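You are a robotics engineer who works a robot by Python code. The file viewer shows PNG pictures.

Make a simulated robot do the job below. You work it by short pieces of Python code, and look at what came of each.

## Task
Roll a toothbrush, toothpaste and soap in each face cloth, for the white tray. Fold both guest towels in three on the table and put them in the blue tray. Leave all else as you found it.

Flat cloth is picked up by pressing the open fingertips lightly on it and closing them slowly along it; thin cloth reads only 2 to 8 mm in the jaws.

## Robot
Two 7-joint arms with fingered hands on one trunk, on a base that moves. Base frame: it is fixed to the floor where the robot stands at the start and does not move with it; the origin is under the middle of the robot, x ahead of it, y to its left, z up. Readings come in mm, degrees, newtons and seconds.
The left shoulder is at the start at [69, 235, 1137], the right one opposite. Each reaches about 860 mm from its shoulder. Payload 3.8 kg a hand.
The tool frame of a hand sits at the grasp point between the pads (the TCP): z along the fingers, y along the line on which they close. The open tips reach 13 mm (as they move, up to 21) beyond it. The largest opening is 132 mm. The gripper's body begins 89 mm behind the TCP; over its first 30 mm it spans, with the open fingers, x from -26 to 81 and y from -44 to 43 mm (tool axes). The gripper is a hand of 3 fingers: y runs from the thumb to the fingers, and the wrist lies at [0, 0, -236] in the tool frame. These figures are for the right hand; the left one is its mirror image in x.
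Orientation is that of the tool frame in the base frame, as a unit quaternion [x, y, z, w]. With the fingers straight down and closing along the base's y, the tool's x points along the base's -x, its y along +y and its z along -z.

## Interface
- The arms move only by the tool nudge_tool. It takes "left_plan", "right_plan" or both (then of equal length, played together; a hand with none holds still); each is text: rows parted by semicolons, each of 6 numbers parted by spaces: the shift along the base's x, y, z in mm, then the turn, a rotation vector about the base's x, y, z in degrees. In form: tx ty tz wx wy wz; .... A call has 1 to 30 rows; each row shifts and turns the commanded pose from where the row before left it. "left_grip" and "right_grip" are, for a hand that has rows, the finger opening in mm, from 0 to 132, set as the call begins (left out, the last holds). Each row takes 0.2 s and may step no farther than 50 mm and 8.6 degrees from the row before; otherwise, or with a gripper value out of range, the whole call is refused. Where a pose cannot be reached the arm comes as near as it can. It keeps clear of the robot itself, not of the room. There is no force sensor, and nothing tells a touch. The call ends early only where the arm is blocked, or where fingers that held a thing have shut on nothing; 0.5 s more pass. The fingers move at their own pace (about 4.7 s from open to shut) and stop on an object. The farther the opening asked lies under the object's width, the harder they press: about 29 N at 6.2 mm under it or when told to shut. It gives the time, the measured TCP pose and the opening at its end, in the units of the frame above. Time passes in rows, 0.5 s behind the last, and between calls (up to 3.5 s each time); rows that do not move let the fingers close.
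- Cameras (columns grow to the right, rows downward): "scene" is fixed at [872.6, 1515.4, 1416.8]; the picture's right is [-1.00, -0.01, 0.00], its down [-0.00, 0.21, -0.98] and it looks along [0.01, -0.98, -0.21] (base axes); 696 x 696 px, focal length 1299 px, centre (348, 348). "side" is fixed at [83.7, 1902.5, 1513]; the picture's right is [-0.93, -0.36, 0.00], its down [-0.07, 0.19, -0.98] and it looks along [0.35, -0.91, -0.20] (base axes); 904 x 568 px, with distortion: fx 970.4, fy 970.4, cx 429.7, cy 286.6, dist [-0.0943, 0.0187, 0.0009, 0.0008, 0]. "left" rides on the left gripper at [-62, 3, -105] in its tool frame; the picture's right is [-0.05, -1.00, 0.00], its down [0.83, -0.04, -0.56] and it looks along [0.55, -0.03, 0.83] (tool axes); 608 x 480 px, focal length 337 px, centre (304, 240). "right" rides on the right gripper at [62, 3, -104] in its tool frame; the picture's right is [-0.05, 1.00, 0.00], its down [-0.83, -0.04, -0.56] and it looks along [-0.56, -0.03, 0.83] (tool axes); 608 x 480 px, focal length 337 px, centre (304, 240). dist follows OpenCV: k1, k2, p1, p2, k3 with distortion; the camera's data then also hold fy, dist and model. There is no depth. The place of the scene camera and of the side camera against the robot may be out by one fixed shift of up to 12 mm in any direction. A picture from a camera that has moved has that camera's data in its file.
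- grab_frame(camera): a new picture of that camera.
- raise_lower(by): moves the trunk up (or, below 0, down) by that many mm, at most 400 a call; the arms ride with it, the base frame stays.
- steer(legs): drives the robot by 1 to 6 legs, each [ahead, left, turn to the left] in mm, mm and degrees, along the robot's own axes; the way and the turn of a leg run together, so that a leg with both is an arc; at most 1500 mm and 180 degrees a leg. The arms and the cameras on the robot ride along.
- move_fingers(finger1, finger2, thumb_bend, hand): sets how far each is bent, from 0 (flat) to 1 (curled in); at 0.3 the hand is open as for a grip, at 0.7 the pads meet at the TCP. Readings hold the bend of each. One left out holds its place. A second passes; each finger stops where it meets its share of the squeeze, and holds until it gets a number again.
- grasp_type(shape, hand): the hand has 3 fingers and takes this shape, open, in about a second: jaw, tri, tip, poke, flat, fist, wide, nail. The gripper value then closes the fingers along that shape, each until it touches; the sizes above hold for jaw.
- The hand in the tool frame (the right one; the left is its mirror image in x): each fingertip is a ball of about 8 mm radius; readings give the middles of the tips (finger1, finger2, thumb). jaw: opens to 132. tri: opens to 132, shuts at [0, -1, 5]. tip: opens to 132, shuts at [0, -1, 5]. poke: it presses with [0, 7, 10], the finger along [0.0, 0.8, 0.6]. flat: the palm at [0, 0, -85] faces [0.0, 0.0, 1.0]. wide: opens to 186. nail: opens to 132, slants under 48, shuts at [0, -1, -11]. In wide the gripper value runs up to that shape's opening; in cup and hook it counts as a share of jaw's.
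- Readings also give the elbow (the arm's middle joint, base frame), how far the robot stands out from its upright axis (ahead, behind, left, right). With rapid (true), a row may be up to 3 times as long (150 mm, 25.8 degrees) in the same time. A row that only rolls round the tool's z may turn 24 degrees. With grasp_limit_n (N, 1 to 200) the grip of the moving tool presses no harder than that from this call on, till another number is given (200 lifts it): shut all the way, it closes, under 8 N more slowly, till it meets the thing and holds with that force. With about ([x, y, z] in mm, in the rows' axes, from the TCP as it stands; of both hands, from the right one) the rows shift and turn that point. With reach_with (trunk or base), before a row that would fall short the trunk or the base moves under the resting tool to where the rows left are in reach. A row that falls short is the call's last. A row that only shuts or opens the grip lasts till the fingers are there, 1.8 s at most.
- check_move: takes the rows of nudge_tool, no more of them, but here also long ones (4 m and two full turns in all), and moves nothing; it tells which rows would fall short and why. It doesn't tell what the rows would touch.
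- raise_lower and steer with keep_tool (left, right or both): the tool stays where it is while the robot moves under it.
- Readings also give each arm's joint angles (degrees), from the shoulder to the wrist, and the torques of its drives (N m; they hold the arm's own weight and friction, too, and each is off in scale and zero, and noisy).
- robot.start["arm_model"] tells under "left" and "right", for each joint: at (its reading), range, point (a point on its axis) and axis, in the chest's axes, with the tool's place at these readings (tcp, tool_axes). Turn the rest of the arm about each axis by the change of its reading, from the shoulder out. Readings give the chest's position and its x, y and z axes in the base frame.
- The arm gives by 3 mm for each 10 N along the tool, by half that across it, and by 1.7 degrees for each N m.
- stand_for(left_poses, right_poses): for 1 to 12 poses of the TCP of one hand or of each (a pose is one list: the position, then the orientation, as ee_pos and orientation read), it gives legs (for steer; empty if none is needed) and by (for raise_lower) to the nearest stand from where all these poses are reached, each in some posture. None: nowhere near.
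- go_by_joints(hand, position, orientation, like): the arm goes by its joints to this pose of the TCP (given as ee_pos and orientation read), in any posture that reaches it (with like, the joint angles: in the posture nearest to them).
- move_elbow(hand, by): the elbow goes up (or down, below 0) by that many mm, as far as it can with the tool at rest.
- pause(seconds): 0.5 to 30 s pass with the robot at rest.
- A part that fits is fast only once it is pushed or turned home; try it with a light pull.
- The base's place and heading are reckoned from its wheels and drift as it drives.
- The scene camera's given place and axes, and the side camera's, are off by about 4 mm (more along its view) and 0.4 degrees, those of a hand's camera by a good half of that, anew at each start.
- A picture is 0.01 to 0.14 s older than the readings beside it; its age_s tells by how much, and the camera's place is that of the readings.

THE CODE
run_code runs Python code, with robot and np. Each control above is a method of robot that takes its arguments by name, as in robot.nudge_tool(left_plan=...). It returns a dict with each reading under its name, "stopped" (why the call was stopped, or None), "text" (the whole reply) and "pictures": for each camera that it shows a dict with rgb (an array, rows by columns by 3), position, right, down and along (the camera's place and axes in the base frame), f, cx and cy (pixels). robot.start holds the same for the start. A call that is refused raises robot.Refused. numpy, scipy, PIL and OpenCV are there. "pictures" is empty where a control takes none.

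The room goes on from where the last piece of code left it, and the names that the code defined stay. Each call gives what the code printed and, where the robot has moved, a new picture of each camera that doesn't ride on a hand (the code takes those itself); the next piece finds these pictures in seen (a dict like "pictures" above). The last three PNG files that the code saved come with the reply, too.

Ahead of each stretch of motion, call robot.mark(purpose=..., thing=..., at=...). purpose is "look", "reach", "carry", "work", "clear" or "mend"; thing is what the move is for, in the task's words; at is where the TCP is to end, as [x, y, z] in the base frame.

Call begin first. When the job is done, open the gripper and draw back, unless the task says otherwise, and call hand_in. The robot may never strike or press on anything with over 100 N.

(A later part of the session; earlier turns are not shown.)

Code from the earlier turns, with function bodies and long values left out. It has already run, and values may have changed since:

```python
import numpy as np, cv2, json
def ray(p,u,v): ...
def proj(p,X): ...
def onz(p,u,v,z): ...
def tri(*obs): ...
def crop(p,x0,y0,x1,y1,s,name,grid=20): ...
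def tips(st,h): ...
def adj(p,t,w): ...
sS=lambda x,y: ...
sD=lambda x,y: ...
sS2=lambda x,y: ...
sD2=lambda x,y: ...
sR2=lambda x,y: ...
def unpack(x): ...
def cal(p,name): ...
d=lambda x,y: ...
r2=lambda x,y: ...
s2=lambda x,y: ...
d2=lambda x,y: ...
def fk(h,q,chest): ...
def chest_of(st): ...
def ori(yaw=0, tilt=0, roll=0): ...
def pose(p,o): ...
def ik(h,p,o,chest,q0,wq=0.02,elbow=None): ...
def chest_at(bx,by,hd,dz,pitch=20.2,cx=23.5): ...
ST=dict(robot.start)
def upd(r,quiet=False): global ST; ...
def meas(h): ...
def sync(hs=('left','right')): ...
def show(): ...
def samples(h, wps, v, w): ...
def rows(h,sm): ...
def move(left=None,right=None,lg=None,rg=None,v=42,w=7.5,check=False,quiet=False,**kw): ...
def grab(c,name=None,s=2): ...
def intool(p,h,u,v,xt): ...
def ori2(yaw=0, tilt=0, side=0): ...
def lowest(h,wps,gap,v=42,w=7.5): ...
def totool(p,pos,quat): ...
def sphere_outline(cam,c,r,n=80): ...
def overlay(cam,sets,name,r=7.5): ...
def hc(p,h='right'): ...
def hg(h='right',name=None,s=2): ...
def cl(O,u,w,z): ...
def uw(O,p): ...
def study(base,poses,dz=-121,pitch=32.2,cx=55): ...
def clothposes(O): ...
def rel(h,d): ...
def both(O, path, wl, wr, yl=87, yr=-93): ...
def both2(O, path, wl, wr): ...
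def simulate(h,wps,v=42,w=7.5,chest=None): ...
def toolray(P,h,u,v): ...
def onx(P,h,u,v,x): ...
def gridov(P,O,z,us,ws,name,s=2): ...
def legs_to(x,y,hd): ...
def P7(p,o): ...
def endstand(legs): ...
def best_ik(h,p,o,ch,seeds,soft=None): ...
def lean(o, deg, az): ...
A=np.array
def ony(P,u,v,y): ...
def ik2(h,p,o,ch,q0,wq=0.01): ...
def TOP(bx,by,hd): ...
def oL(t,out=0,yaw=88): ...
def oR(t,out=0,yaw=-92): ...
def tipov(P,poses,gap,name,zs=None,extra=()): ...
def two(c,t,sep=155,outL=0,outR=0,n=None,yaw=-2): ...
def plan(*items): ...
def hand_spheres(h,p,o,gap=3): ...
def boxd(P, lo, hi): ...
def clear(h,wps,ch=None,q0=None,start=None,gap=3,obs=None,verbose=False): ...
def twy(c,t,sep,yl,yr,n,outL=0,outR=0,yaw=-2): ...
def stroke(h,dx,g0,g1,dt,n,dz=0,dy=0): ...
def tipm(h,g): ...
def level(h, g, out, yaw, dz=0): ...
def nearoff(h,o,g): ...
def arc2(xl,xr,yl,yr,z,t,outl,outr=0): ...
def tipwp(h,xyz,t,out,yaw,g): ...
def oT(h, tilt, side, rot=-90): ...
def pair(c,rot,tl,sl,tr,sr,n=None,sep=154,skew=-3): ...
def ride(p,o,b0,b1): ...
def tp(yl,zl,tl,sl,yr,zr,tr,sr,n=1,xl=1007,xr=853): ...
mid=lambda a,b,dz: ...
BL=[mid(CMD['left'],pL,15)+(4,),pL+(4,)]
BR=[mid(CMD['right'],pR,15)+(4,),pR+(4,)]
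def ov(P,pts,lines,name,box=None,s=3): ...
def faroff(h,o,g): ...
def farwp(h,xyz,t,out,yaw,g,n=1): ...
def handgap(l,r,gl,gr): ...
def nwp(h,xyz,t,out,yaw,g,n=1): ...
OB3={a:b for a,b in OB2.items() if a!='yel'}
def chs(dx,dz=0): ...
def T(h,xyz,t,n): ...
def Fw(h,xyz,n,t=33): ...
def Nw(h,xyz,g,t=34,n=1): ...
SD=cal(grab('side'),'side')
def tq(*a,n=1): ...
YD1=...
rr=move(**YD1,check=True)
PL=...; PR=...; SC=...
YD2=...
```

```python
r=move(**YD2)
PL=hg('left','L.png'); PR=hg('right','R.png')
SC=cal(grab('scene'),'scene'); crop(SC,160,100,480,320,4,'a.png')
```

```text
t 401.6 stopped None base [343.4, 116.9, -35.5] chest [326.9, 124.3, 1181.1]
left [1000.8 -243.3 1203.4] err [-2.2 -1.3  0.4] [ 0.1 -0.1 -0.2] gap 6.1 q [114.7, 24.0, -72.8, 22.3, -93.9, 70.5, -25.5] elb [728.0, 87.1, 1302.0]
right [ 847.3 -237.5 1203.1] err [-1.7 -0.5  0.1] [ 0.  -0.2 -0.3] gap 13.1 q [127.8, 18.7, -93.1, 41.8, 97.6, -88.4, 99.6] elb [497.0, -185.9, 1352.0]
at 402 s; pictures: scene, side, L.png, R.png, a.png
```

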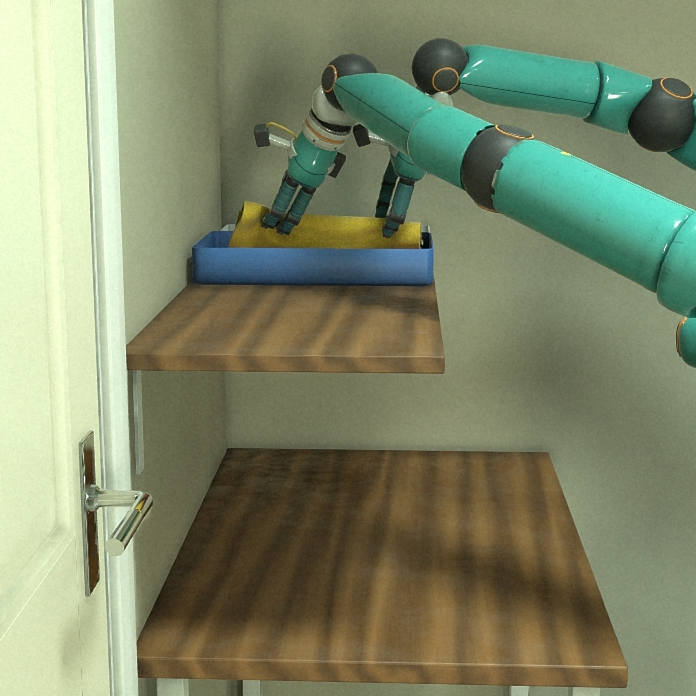

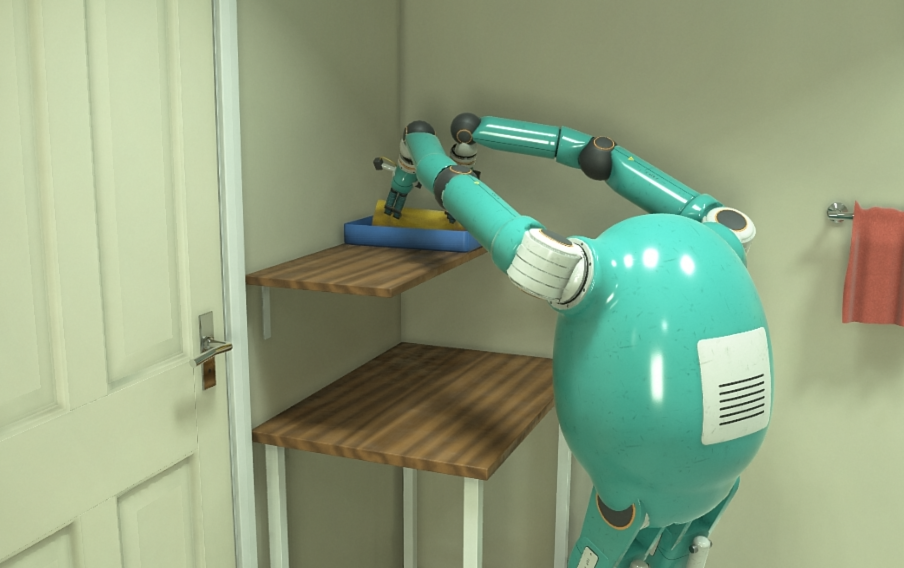

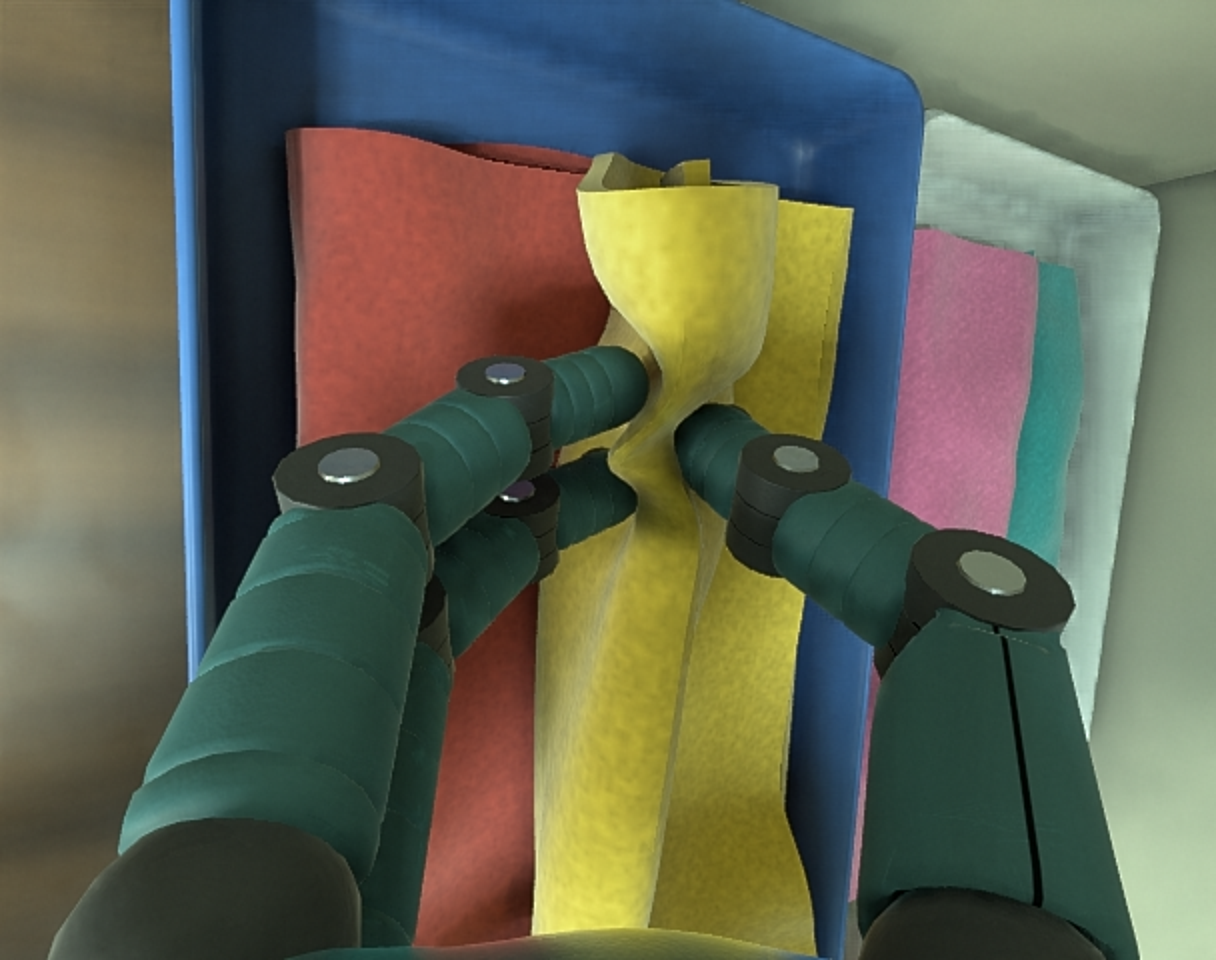

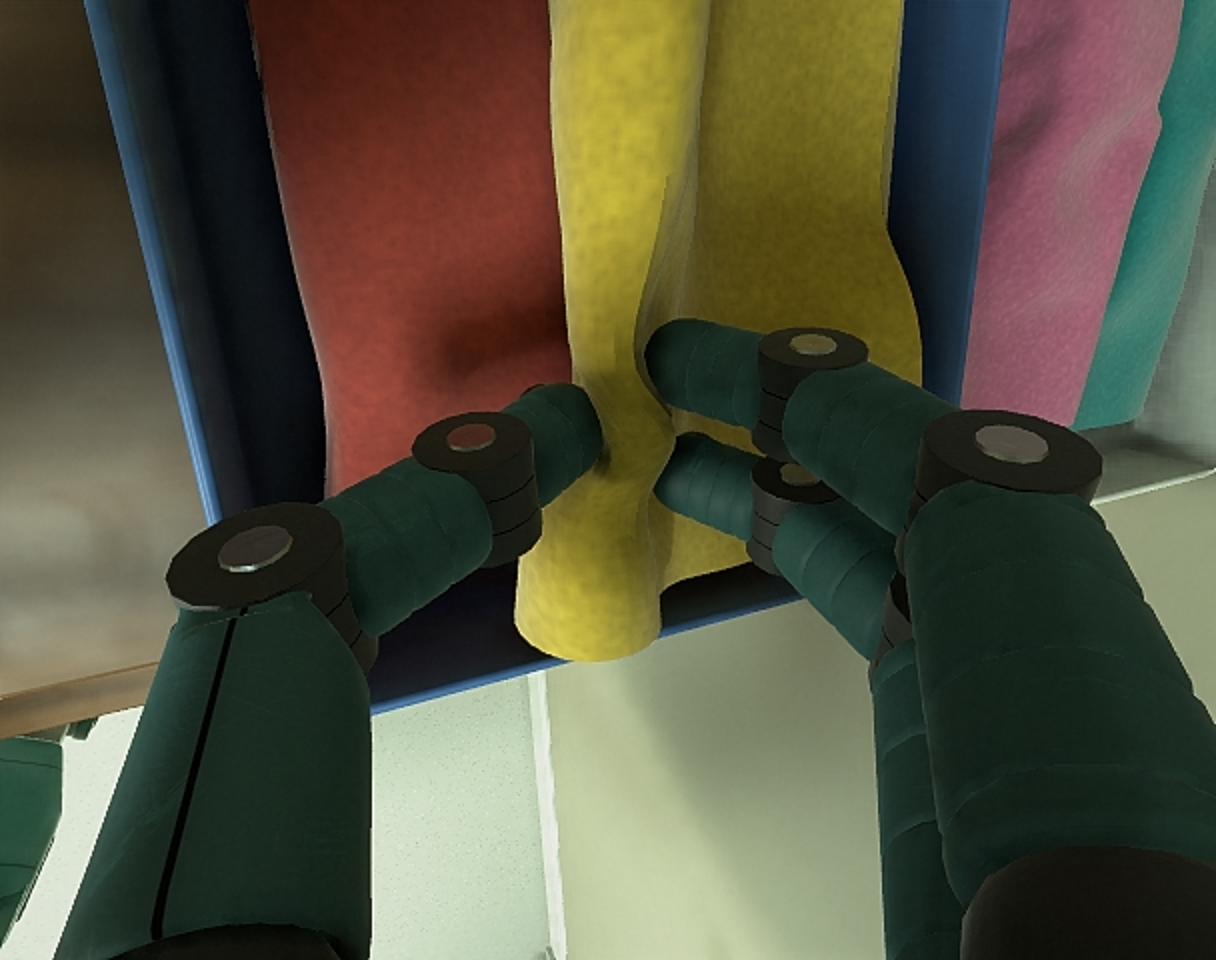

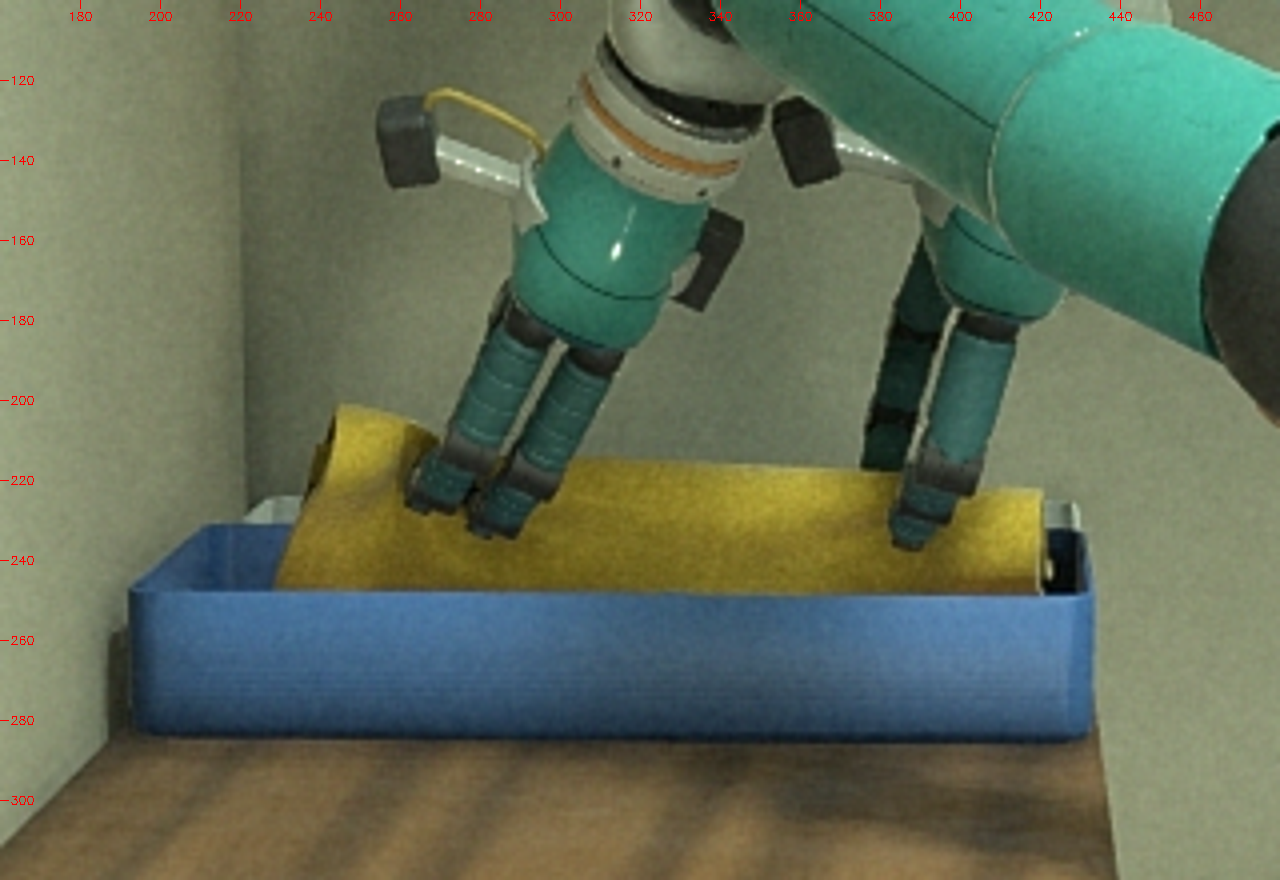

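```python
print('free edge',[np.round(onz(PR,*uv,1175)) for uv in [(452,3),(445,115),(461,190)]],[np.round(onz(PL,*uv,1175)) for uv in [(426,104),(414,210),(393,395),(408,470)]])
print('tri corner',tri((PL,392,402),(PR,445,115)))
print('red left edge',[np.round(onz(PR,*uv,1153)) for uv in [(125,3),(163,200)]],[np.round(onz(PL,*uv,1153)) for uv in [(144,66),(149,210)]])
YD3=plan(tq(-234,1199,22,28,-228,1197,17,14,n=2))
YD4=plan(tq(-233,1202,22,28,-227,1200,17,14),tq(-231,1209,22,28,-225,1207,17,14),tq(-226,1220,23,28,-220,1218,18,15),tq(-217,1237,25,28,-211,1235,20,16),tq(-205,1263,28,28,-199,1261,22,19),tq(-194,1295,32,28,-188,1293,24,24))
for h in ('left','right'):
    q=clear(h,YD3[h],obs=OB3,gap=10);clear(h,YD4[h],q0=q,start=YD3[h][-1][:2],obs=OB3,gap=30)
```

```text
free edge [array([ 925., -326., 1175.]), array([ 878., -326., 1175.]), array([ 838., -341., 1175.])] [array([1063., -332., 1175.]), array([1004., -328., 1175.]), array([ 891., -321., 1175.]), array([ 833., -339., 1175.])]
tri corner (array([ 877.9, -332.1, 1166.3]), [array([2.9, 0.5]), array([-3.7,  0.3])])
red left edge [array([ 924., -190., 1153.]), array([ 851., -190., 1153.])] [array([1062., -192., 1153.]), array([1003., -191., 1153.])]
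  l [1003. -234. 1199.] step 4/3.7 e 4.4 m 9 [118.  18. -82.  11. -88.  73. -32.] el [ 701.   60. 1302.] {'tl': 25}
  l [1003. -233. 1202.] step 3/0.0 e 4.6 m 9 [118.  18. -85.  11. -86.  73. -32.] el [ 701.   61. 1303.] {'tl': 20}
  l [1003. -231. 1209.] step 7/0.0 e 5.1 m 9 [119.  18. -86.  11. -84.  74. -32.] el [ 701.   62. 1307.] {'tl': 23}
  l [1003. -226. 1220.] step 12/1.0 e 3.0 m 9 [119.  19. -87.  11. -83.  74. -32.] el [ 702.   65. 1313.] {'tl': 29}
  l [1003. -217. 1237.] step 19/2.0 e 0.0 m 18 [120.  25. -86.  20. -83.  74. -28.] el [ 718.   89. 1327.] {'tl': 38}
  l [1003. -205. 1263.] step 29/3.0 e 0.0 m 28 [122.  32. -86.  30. -83.  73. -24.] el [ 734.  121. 1344.] {}
  l [1003. -194. 1295.] step 34/4.0 e 0.0 m 32 [123.  36. -84.  34. -82.  72. -22.] el [ 740.  144. 1358.] {}
  r [ 849. -228. 1197.] step 5/4.0 e 0.0 m 25 [126.  17. -90.  34. 102. -90.  96.] el [ 504. -183. 1342.] {'tl': 28, 'tn': 43}
  r [ 849. -227. 1200.] step 3/0.0 e 0.0 m 25 [126.  17. -90.  34. 102. -90.  95.] el [ 504. -180. 1342.] {'tl': 22, 'tn': 45}
  r [ 849. -225. 1207.] step 7/0.0 e 0.0 m 24 [127.  16. -89.  31. 102. -91.  94.] el [ 506. -174. 1344.] {'tl': 26}
  r [ 849. -220. 1218.] step 12/1.4 e 0.0 m 24 [128.  16. -89.  33. 102. -91.  95.] el [ 503. -173. 1350.] {'tl': 31}
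  r [ 849. -211. 1235.] step 19/2.2 e 0.0 m 23 [130.  15. -90.  33. 101. -92.  95.] el [ 501. -163. 1358.] {'tl': 39}
  r [ 849. -199. 1261.] step 29/3.5 e 0.0 m 24 [133.  17. -90.  36. 100. -91.  97.] el [ 493. -161. 1374.] {}
  r [ 849. -188. 1293.] step 34/5.3 e 0.0 m 27 [136.  20. -89.  42.  99. -88. 100.] el [ 479. -166. 1393.] {}
at 402 s; pictures: none, as the robot has not moved
```

```python
YD3=plan(tq(-234,1198,22,33,-228,1196,17,15,n=2))
YD4=plan(tq(-233,1201,22,33,-227,1199,17,15),tq(-231,1208,22,33,-225,1206,17,15),tq(-226,1219,23,33,-220,1217,18,15),tq(-217,1236,25,32,-211,1234,20,16),tq(-205,1263,28,30,-199,1261,22,19),tq(-194,1297,32,28,-188,1295,24,24))
for h in ('left','right'):
    q=clear(h,YD3[h],obs=OB3,gap=10);clear(h,YD4[h],q0=q,start=YD3[h][-1][:2],obs=OB3,gap=30)
rr=move(left=YD3['left']+YD4['left'],right=YD3['right']+YD4['right'],check=True)
if 'every row is in reach' in rr['text']:
    r=move(**YD3)
    robot.mark(purpose="clear",thing="yellow guest towel in the blue tray",at=[1003,-194,1297])
    r=move(**YD4,lg=34,rg=34,grasp_limit_n=200)
    PL=hg('left','L.png'); PR=hg('right','R.png')
    SC=cal(grab('scene'),'scene'); crop(SC,160,100,480,320,4,'a.png')
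```

```text
l [1003. -234. 1198.] step 5/5.0 e 0.0 m 24 [ 116.   23.  -78.   26. -100.   73.  -21.] el [ 723.   82. 1303.] {'shelf': 44, 'tl': 23}
  l [1003. -233. 1201.] step 3/0.0 e 0.0 m 24 [116.  23. -78.  26. -99.  73. -21.] el [ 722.   82. 1304.] {'shelf': 44, 'tl': 19}
  l [1003. -231. 1208.] step 7/0.0 e 0.0 m 23 [117.  23. -78.  25. -99.  74. -22.] el [ 720.   82. 1307.] {'tl': 22}
  l [1003. -226. 1219.] step 12/1.0 e 0.0 m 26 [117.  26. -78.  28. -99.  74. -20.] el [ 728.   93. 1314.] {'tl': 27}
  l [1003. -217. 1236.] step 19/2.3 e 0.0 m 31 [117.  29. -77.  33. -98.  74. -19.] el [ 737.  110. 1322.] {'tl': 36}
  l [1003. -205. 1263.] step 30/3.7 e 0.0 m 32 [118.  33. -74.  34. -96.  75. -20.] el [ 743.  127. 1334.] {}
  l [1003. -194. 1297.] step 36/4.5 e 0.0 m 31 [120.  35. -72.  33. -93.  76. -22.] el [ 744.  139. 1346.] {}
  r [ 849. -228. 1196.] step 6/4.0 e 0.0 m 26 [126.  19. -90.  38. 102. -89.  98.] el [ 499. -192. 1345.] {'tl': 28, 'tn': 43}
  r [ 849. -227. 1199.] step 3/0.0 e 0.0 m 26 [126.  19. -90.  37. 102. -89.  97.] el [ 500. -189. 1345.] {'tl': 21, 'tn': 44}
  r [ 849. -225. 1206.] step 7/0.0 e 0.0 m 25 [127.  18. -89.  36. 102. -90.  96.] el [ 501. -184. 1347.] {'tl': 26}
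  r [ 849. -220. 1217.] step 12/1.0 e 0.0 m 24 [128.  16. -90.  33. 102. -91.  95.] el [ 502. -173. 1350.] {'tl': 30}
  r [ 849. -211. 1234.] step 19/2.2 e 0.0 m 23 [130.  16. -90.  33. 101. -92.  96.] el [ 501. -164. 1358.] {'tl': 38}
  r [ 849. -199. 1261.] step 30/3.5 e 0.0 m 24 [133.  17. -90.  36. 100. -91.  97.] el [ 493. -161. 1374.] {}
  r [ 849. -188. 1295.] step 36/5.3 e 0.0 m 27 [136.  19. -89.  41.  99. -88.  99.] el [ 479. -165. 1393.] {}
8 rows: left hand would fall short: row 1, 2 (row 1: the arm would meet the other arm; short by 3.0 mm and 3.0 degrees; another posture of the arm reaches the last pose; with reach_with the robot looks for a place from which the rows are in reach)
left fingertips at the last pose, as now bent (base frame): [[1014.0, -192.0, 1297.0], [993.0, -198.0, 1288.0], [1003.0, -213.0, 1304.0]]
right fingertips at the last pose, as now bent (base frame): [[860.0, -200.0, 1302.0], [838.0, -203.0, 1293.0], [849.0, -179.0, 1289.0]]
at 402 s; pictures: scene, side
```

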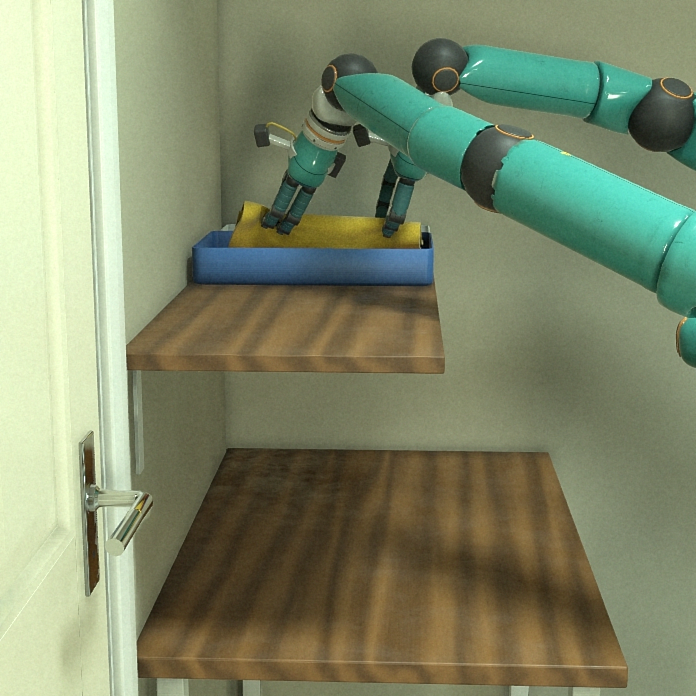

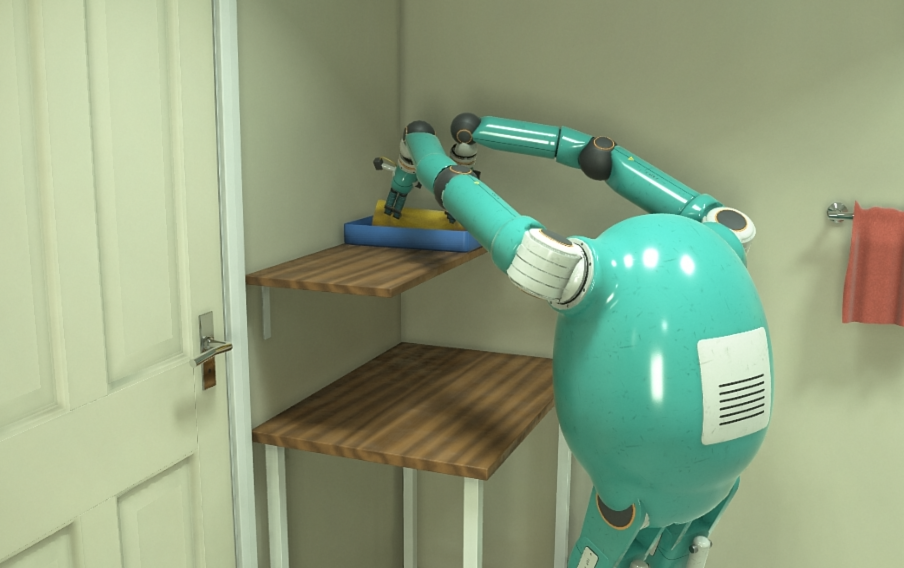

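```python
done=False
for tl_,sl_,sr_ in [(24,29,17),(24,30,20),(26,27,17),(27,27,20)]:
    YD3=plan(tq(-234,1198,tl_,sl_,-228,1196,18,sr_,n=2))
    YD4=plan(tq(-233,1201,tl_,sl_,-227,1199,18,sr_),tq(-231,1208,tl_,sl_,-225,1206,18,sr_),tq(-226,1219,tl_,sl_,-220,1217,18,sr_),tq(-217,1236,tl_+1,sl_,-211,1234,20,sr_+1),tq(-205,1263,29,sl_,-199,1261,22,21),tq(-194,1297,32,28,-188,1295,24,24))
    rr=move(left=YD3['left']+YD4['left'],right=YD3['right']+YD4['right'],check=True)
    if 'every row is in reach' in rr['text']:
        print('using',tl_,sl_,sr_); done=True; break
if done:
    r=move(**YD3)
    if not r['stopped']:
        robot.mark(purpose="clear",thing="yellow guest towel in the blue tray",at=[1003,-194,1297])
        r=move(**YD4,lg=34,rg=34,grasp_limit_n=200)
    PL=hg('left','L.png'); PR=hg('right','R.png')
    SC=cal(grab('scene'),'scene'); crop(SC,160,100,480,320,4,'a.png')
```

```text
8 rows: right hand would fall short: row 6 (row 6: the arm would meet the other arm; short by 12.0 mm and 1.0 degrees; the last pose is in reach with the trunk moved by -50.0 mm; with reach_with the robot looks for a place from which the rows are in reach)
left fingertips at the last pose, as now bent (base frame): [[1014.0, -192.0, 1297.0], [993.0, -198.0, 1288.0], [1003.0, -213.0, 1304.0]]
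right fingertips at the last pose, as now bent (base frame): [[860.0, -200.0, 1302.0], [838.0, -203.0, 1293.0], [849.0, -179.0, 1289.0]]
8 rows: every row is in reach
left fingertips at the last pose, as now bent (base frame): [[1014.0, -192.0, 1297.0], [993.0, -198.0, 1288.0], [1003.0, -213.0, 1304.0]]
right fingertips at the last pose, as now bent (base frame): [[860.0, -200.0, 1302.0], [838.0, -203.0, 1293.0], [849.0, -179.0, 1289.0]]
using 24 30 20
t 402.5 stopped None base [343.4, 117.0, -35.5] chest [327.3, 124.8, 1181.0]
left [1001.4 -236.1 1199.9] err [-1.6 -2.1  1.9] [-0.9  0.5 -0.2] gap 6.1 q [115.3, 24.0, -75.9, 25.1, -96.9, 72.1, -22.4] elb [727.0, 86.9, 1303.1]
right [ 848.2 -228.7 1196.5] err [-0.8 -0.7  0.5] [ 0.1 -0.1 -0.3] gap 13.1 q [125.8, 25.5, -89.4, 51.6, 99.1, -82.8, 104.4] elb [480.0, -222.1, 1355.1]
t 404.9 stopped None base [343.4, 117.0, -35.5] chest [327.0, 124.8, 1181.2]
left [ 999.9 -194.4 1300.5] err [-3.1 -0.4  3.5] [-1.   0.6 -0.5] gap 34.5 q [120.1, 35.4, -71.2, 33.6, -92.5, 75.9, -21.9] elb [745.0, 140.9, 1348.0]
right [ 846.  -187.  1296.4] err [-3.   1.   1.4] [-0.1 -0.3 -0.3] gap 35.2 q [136.0, 20.1, -88.9, 42.5, 99.3, -88.4, 100.4] elb [476.9, -166.8, 1396.1]
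at 405 s; pictures: scene, side, L.png, R.png, a.png
```

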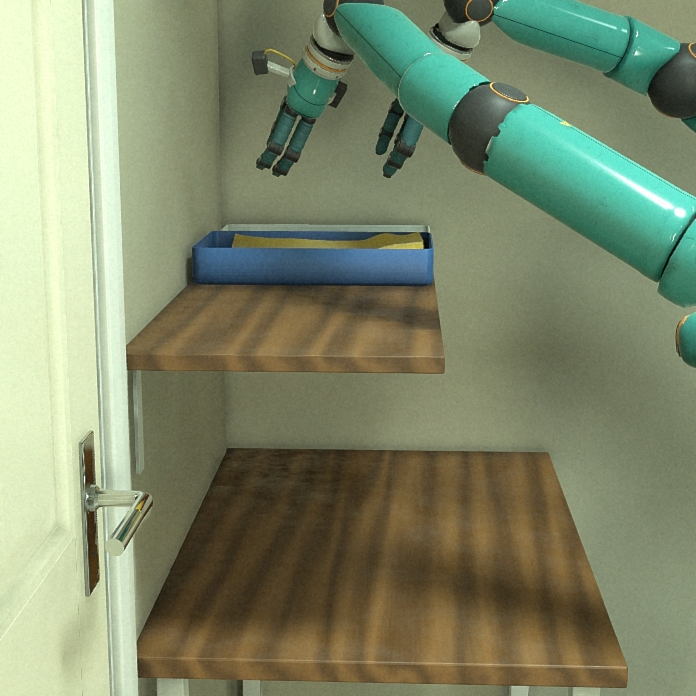

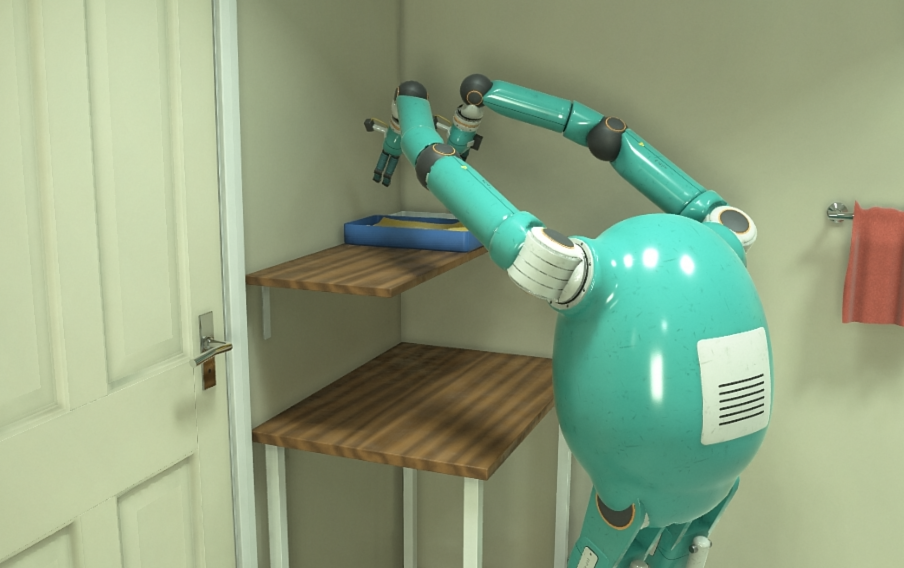

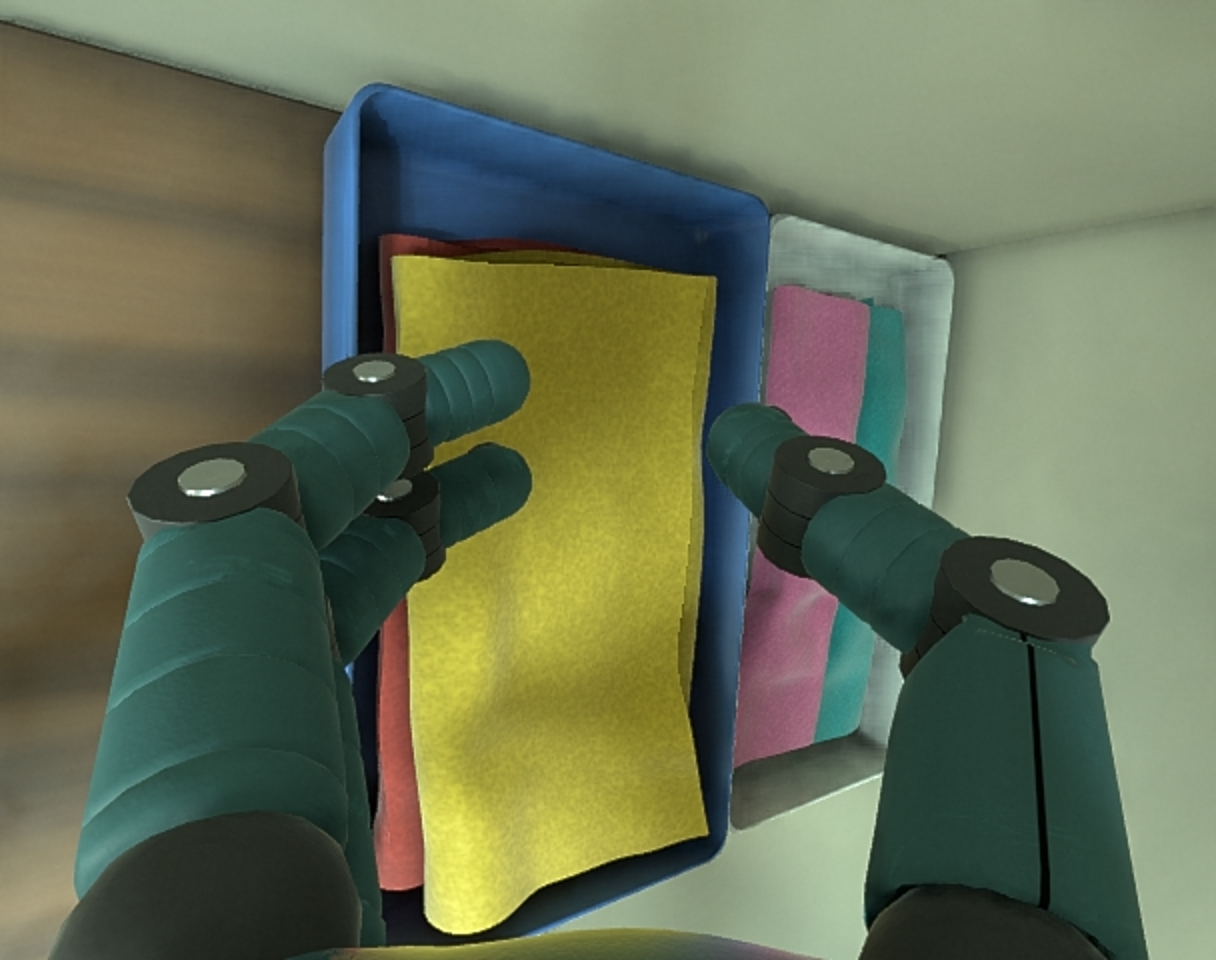

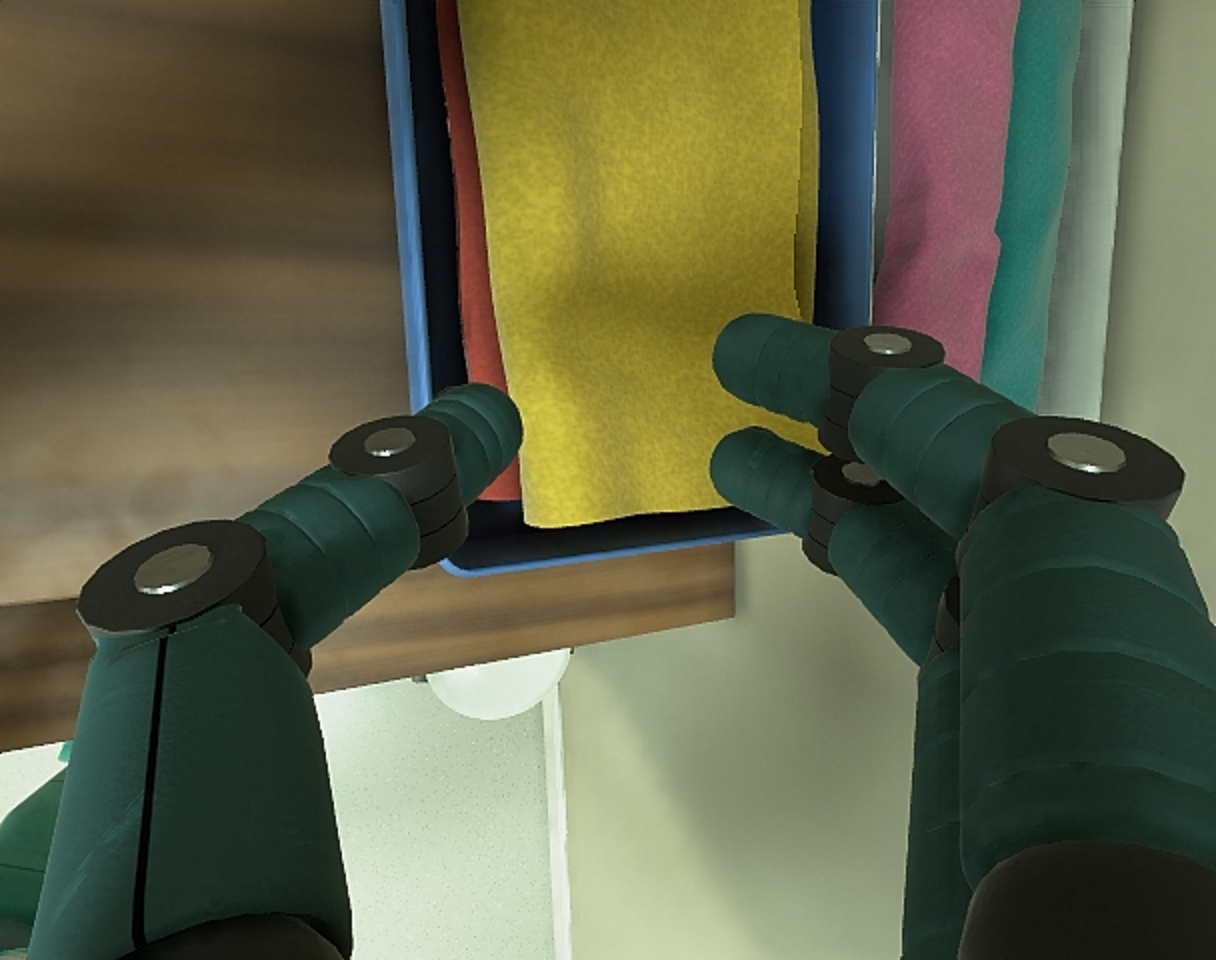

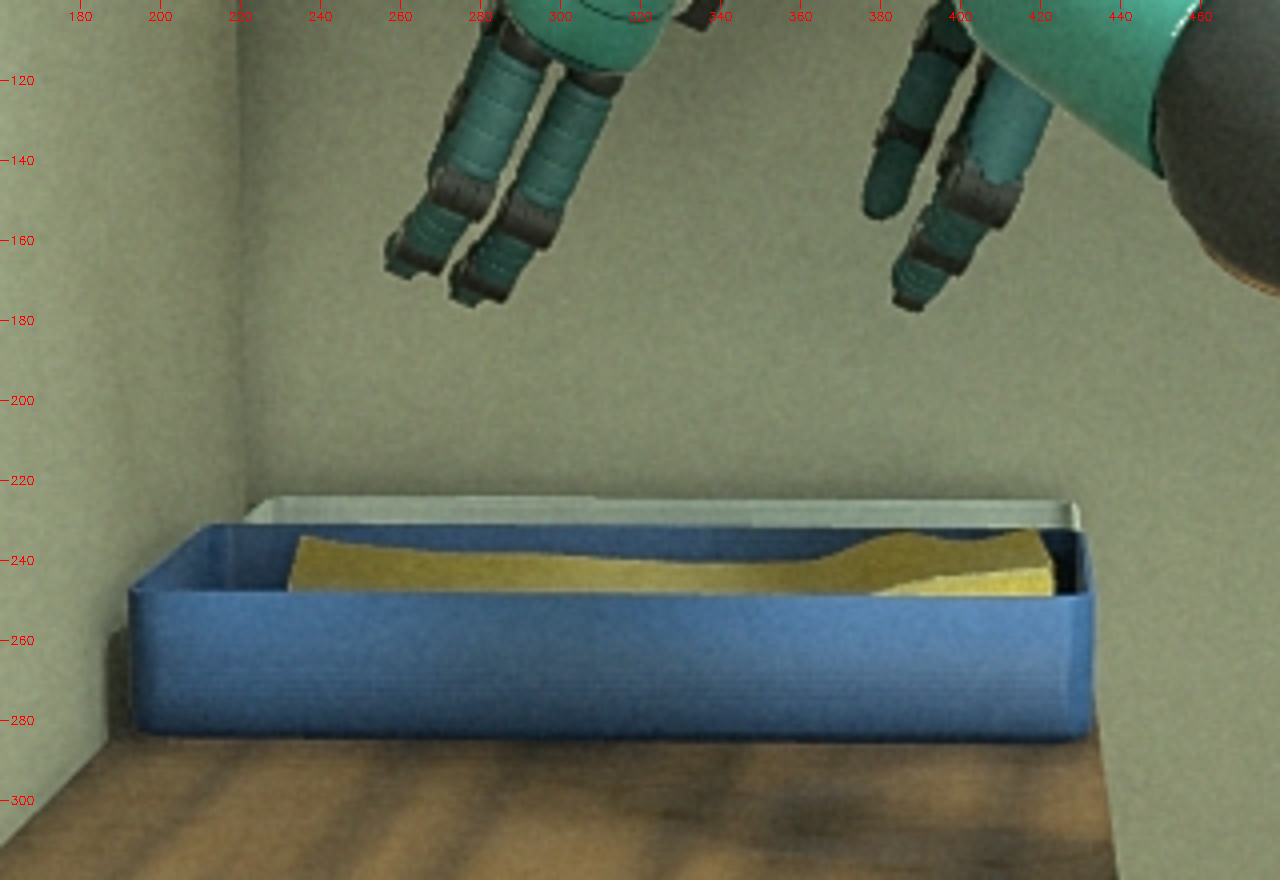

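```python
C=[onz(PL,*uv,1174) for uv in [(196,128),(358,139),(353,417),(214,460)]]
print('yellow corners',np.round(C),'widths',np.round([np.linalg.norm(C[0]-C[1]),np.linalg.norm(C[2]-C[3])]),'lengths',np.round([np.linalg.norm(C[1]-C[2]),np.linalg.norm(C[0]-C[3])]))
crop(PL,340,100,500,430,4,'a.png',0)
FL=[(A([880,-140,1300.]),BL[0][1],4),(A([735,-85,1275.]),BL[1][1],4)]
FR=[(A([750,-195,1298.]),BR[0][1],4),(A([640,-215,1275.]),BR[1][1],4)]
clear('left',FL,gap=70,obs=OB3);clear('right',FR,gap=70,obs=OB3)
print([round(handgap(l,r_,70,70)) for l,r_ in zip(FL,FR)])
rr=move(left=FL,right=FR,check=True)
if 'every row is in reach' in rr['text']:
    robot.mark(purpose='clear',thing='trays on the shelf',at=[735,-85,1275])
    r=move(left=FL,right=FR,lg=70,rg=70)
    PL=hg('left','L.png'); PR=hg('right','R.png')
```

```text
yellow corners [[1054. -187. 1174.]
 [1063. -329. 1174.]
 [ 795. -338. 1174.]
 [ 809. -198. 1174.]] widths [142. 141.] lengths [269. 245.]
  l [ 880. -140. 1300.] step 34/5.4 e 0.0 m 33 [120.  55. -69.  81. -91.  82.  27.] el [ 777.  247. 1360.] {}
  l [ 735.  -85. 1275.] step 39/5.4 e 0.0 m 30 [122.  64. -64. 114. -85.  84.  74.] el [ 772.  299. 1373.] {}
  r [ 750. -195. 1298.] step 25/5.8 e 0.0 m 29 [138.  44. -86.  84.  98. -86.  96.] el [ 386. -261. 1430.] {}
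  r [ 640. -215. 1275.] step 29/5.8 e 0.0 m 30 [137.  66. -82. 114.  98. -83.  82.] el [ 283. -327. 1419.] {}
[19, 63]
8 rows: every row is in reach
left fingertips at the last pose, as now bent (base frame): [[729.0, -69.0, 1256.0], [712.0, -85.0, 1259.0], [750.0, -102.0, 1291.0]]
right fingertips at the last pose, as now bent (base frame): [[663.0, -220.0, 1288.0], [649.0, -239.0, 1286.0], [624.0, -203.0, 1256.0]]
t 407.6 stopped None base [343.4, 117.0, -35.5] chest [326.7, 125.0, 1181.7]
left [ 733.   -87.9 1277.4] err [-2.  -2.9  2.4] [-1.1 -0.2 -0. ] gap 69.9 q [121.4, 63.8, -63.6, 114.1, -86.3, 83.7, 74.6] elb [773.0, 299.1, 1372.2]
right [ 638.4 -215.7 1275.8] err [-1.6 -0.7  0.8] [ 0.1 -0.1 -0.1] gap 68.9 q [136.5, 66.1, -81.9, 114.1, 98.5, -83.2, 81.9] elb [281.9, -328.3, 1417.9]
at 408 s; pictures: scene, side, a.png, L.png, R.png
```

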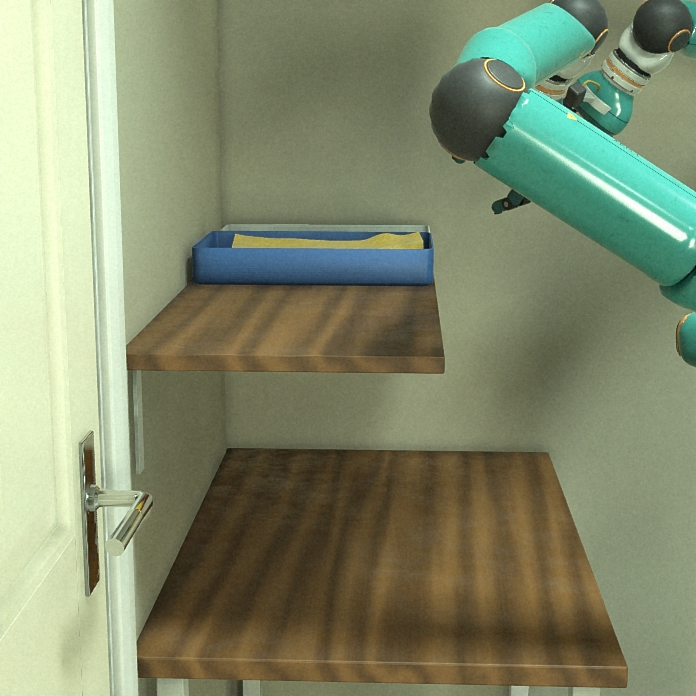

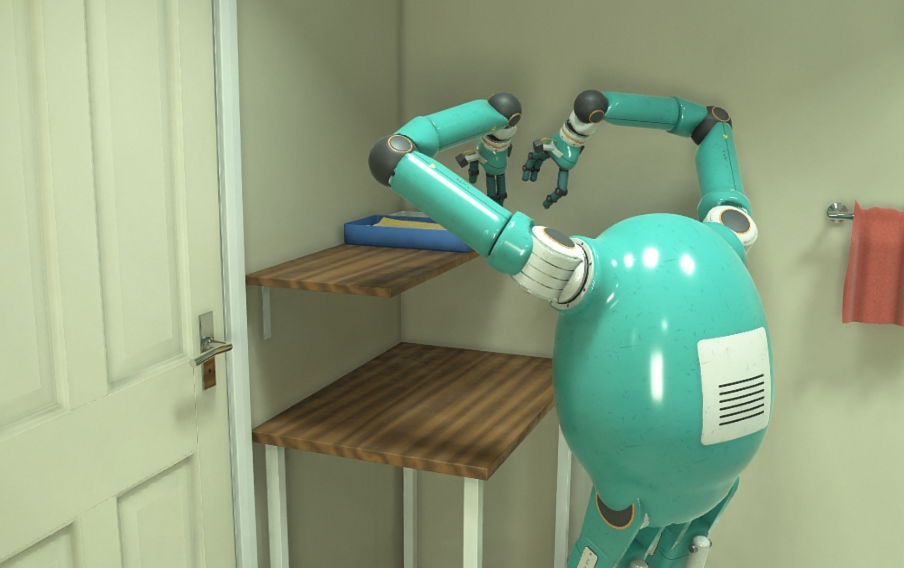

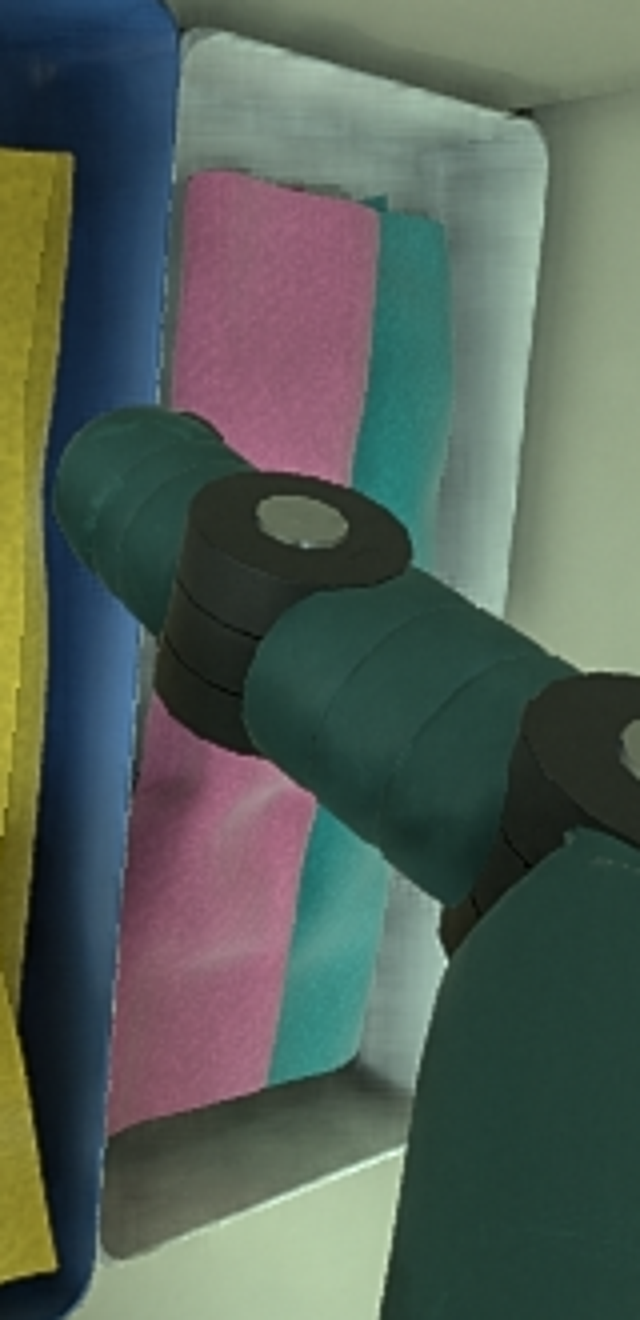

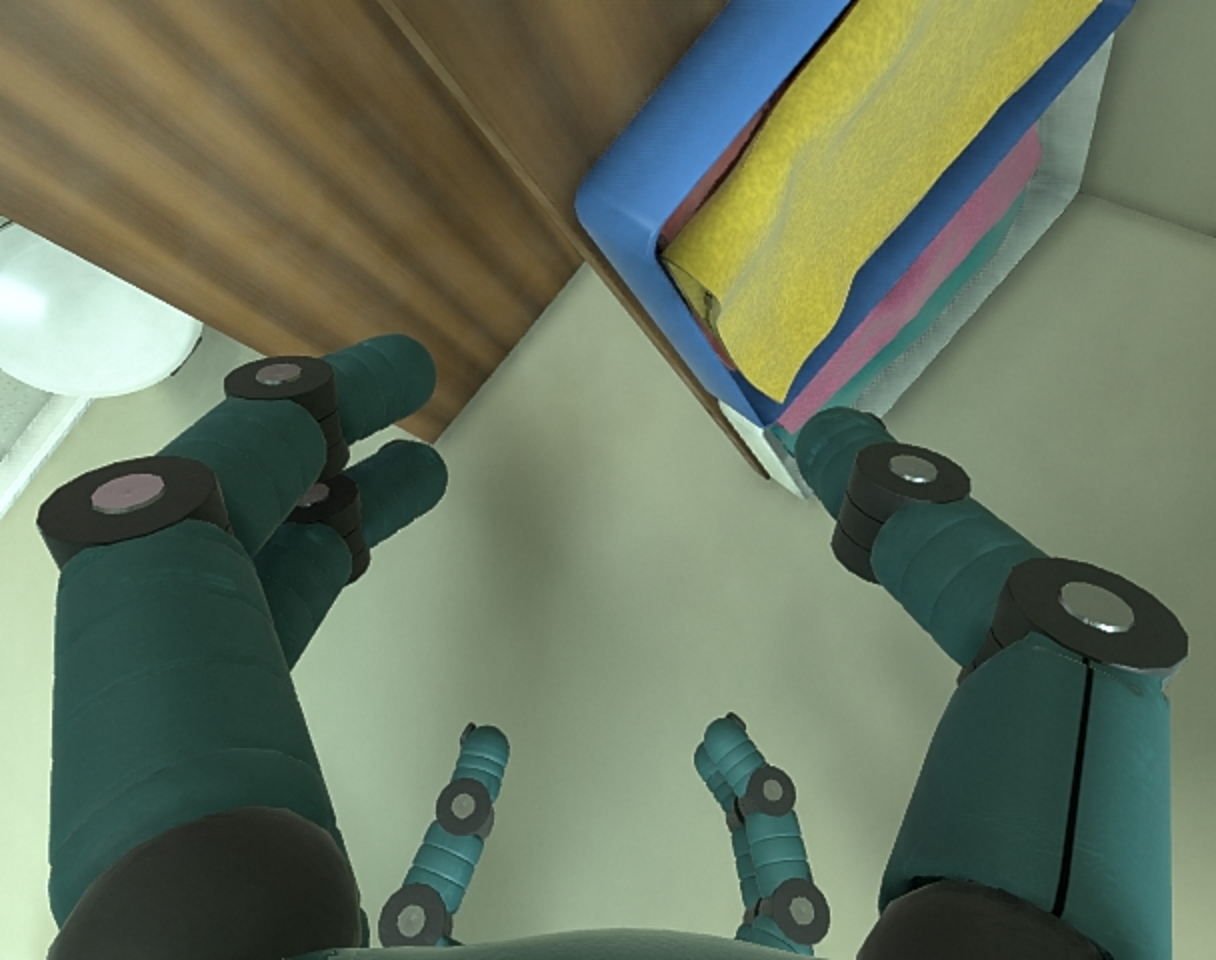

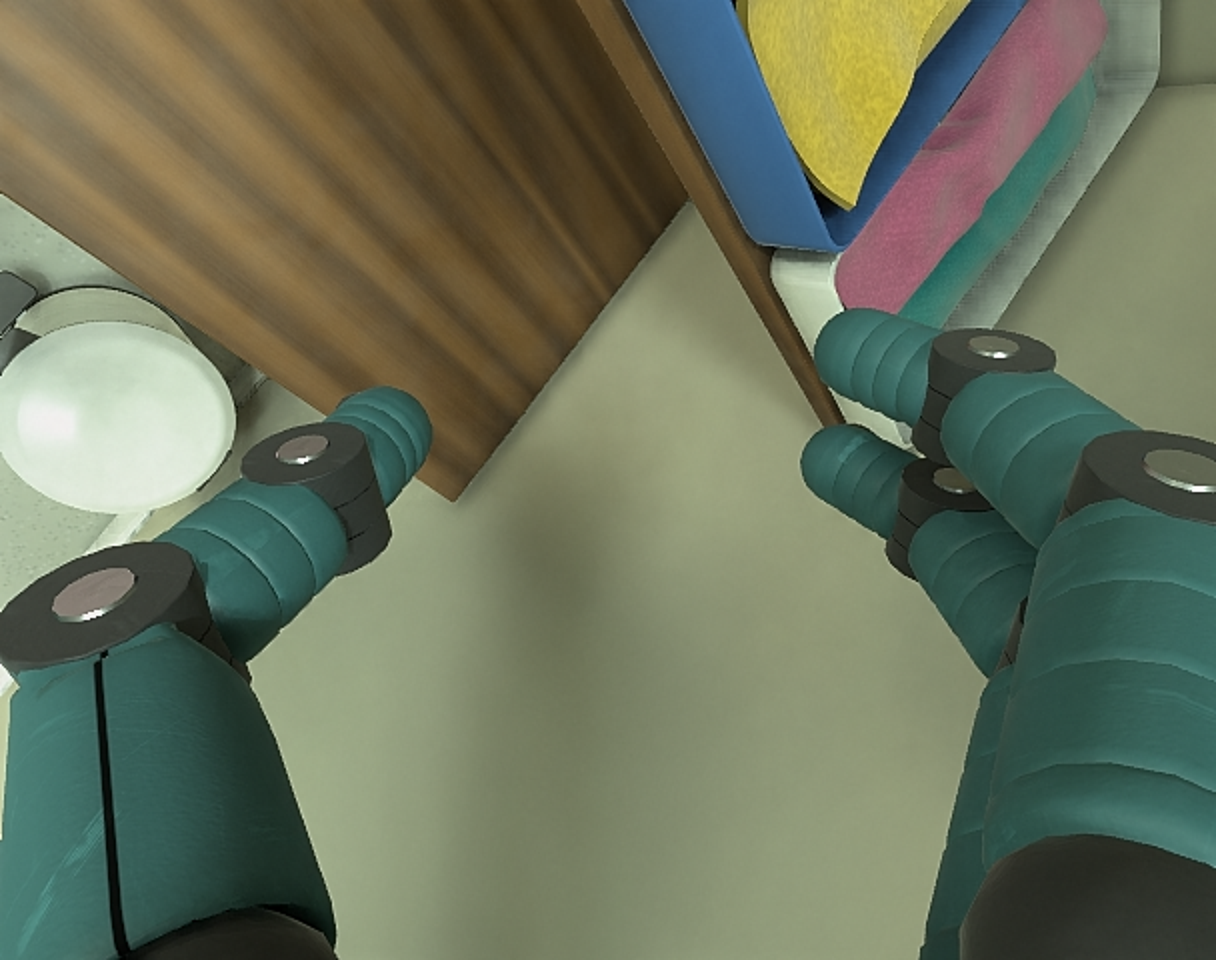

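Request:
hand_in()

```text
Handed in.
```

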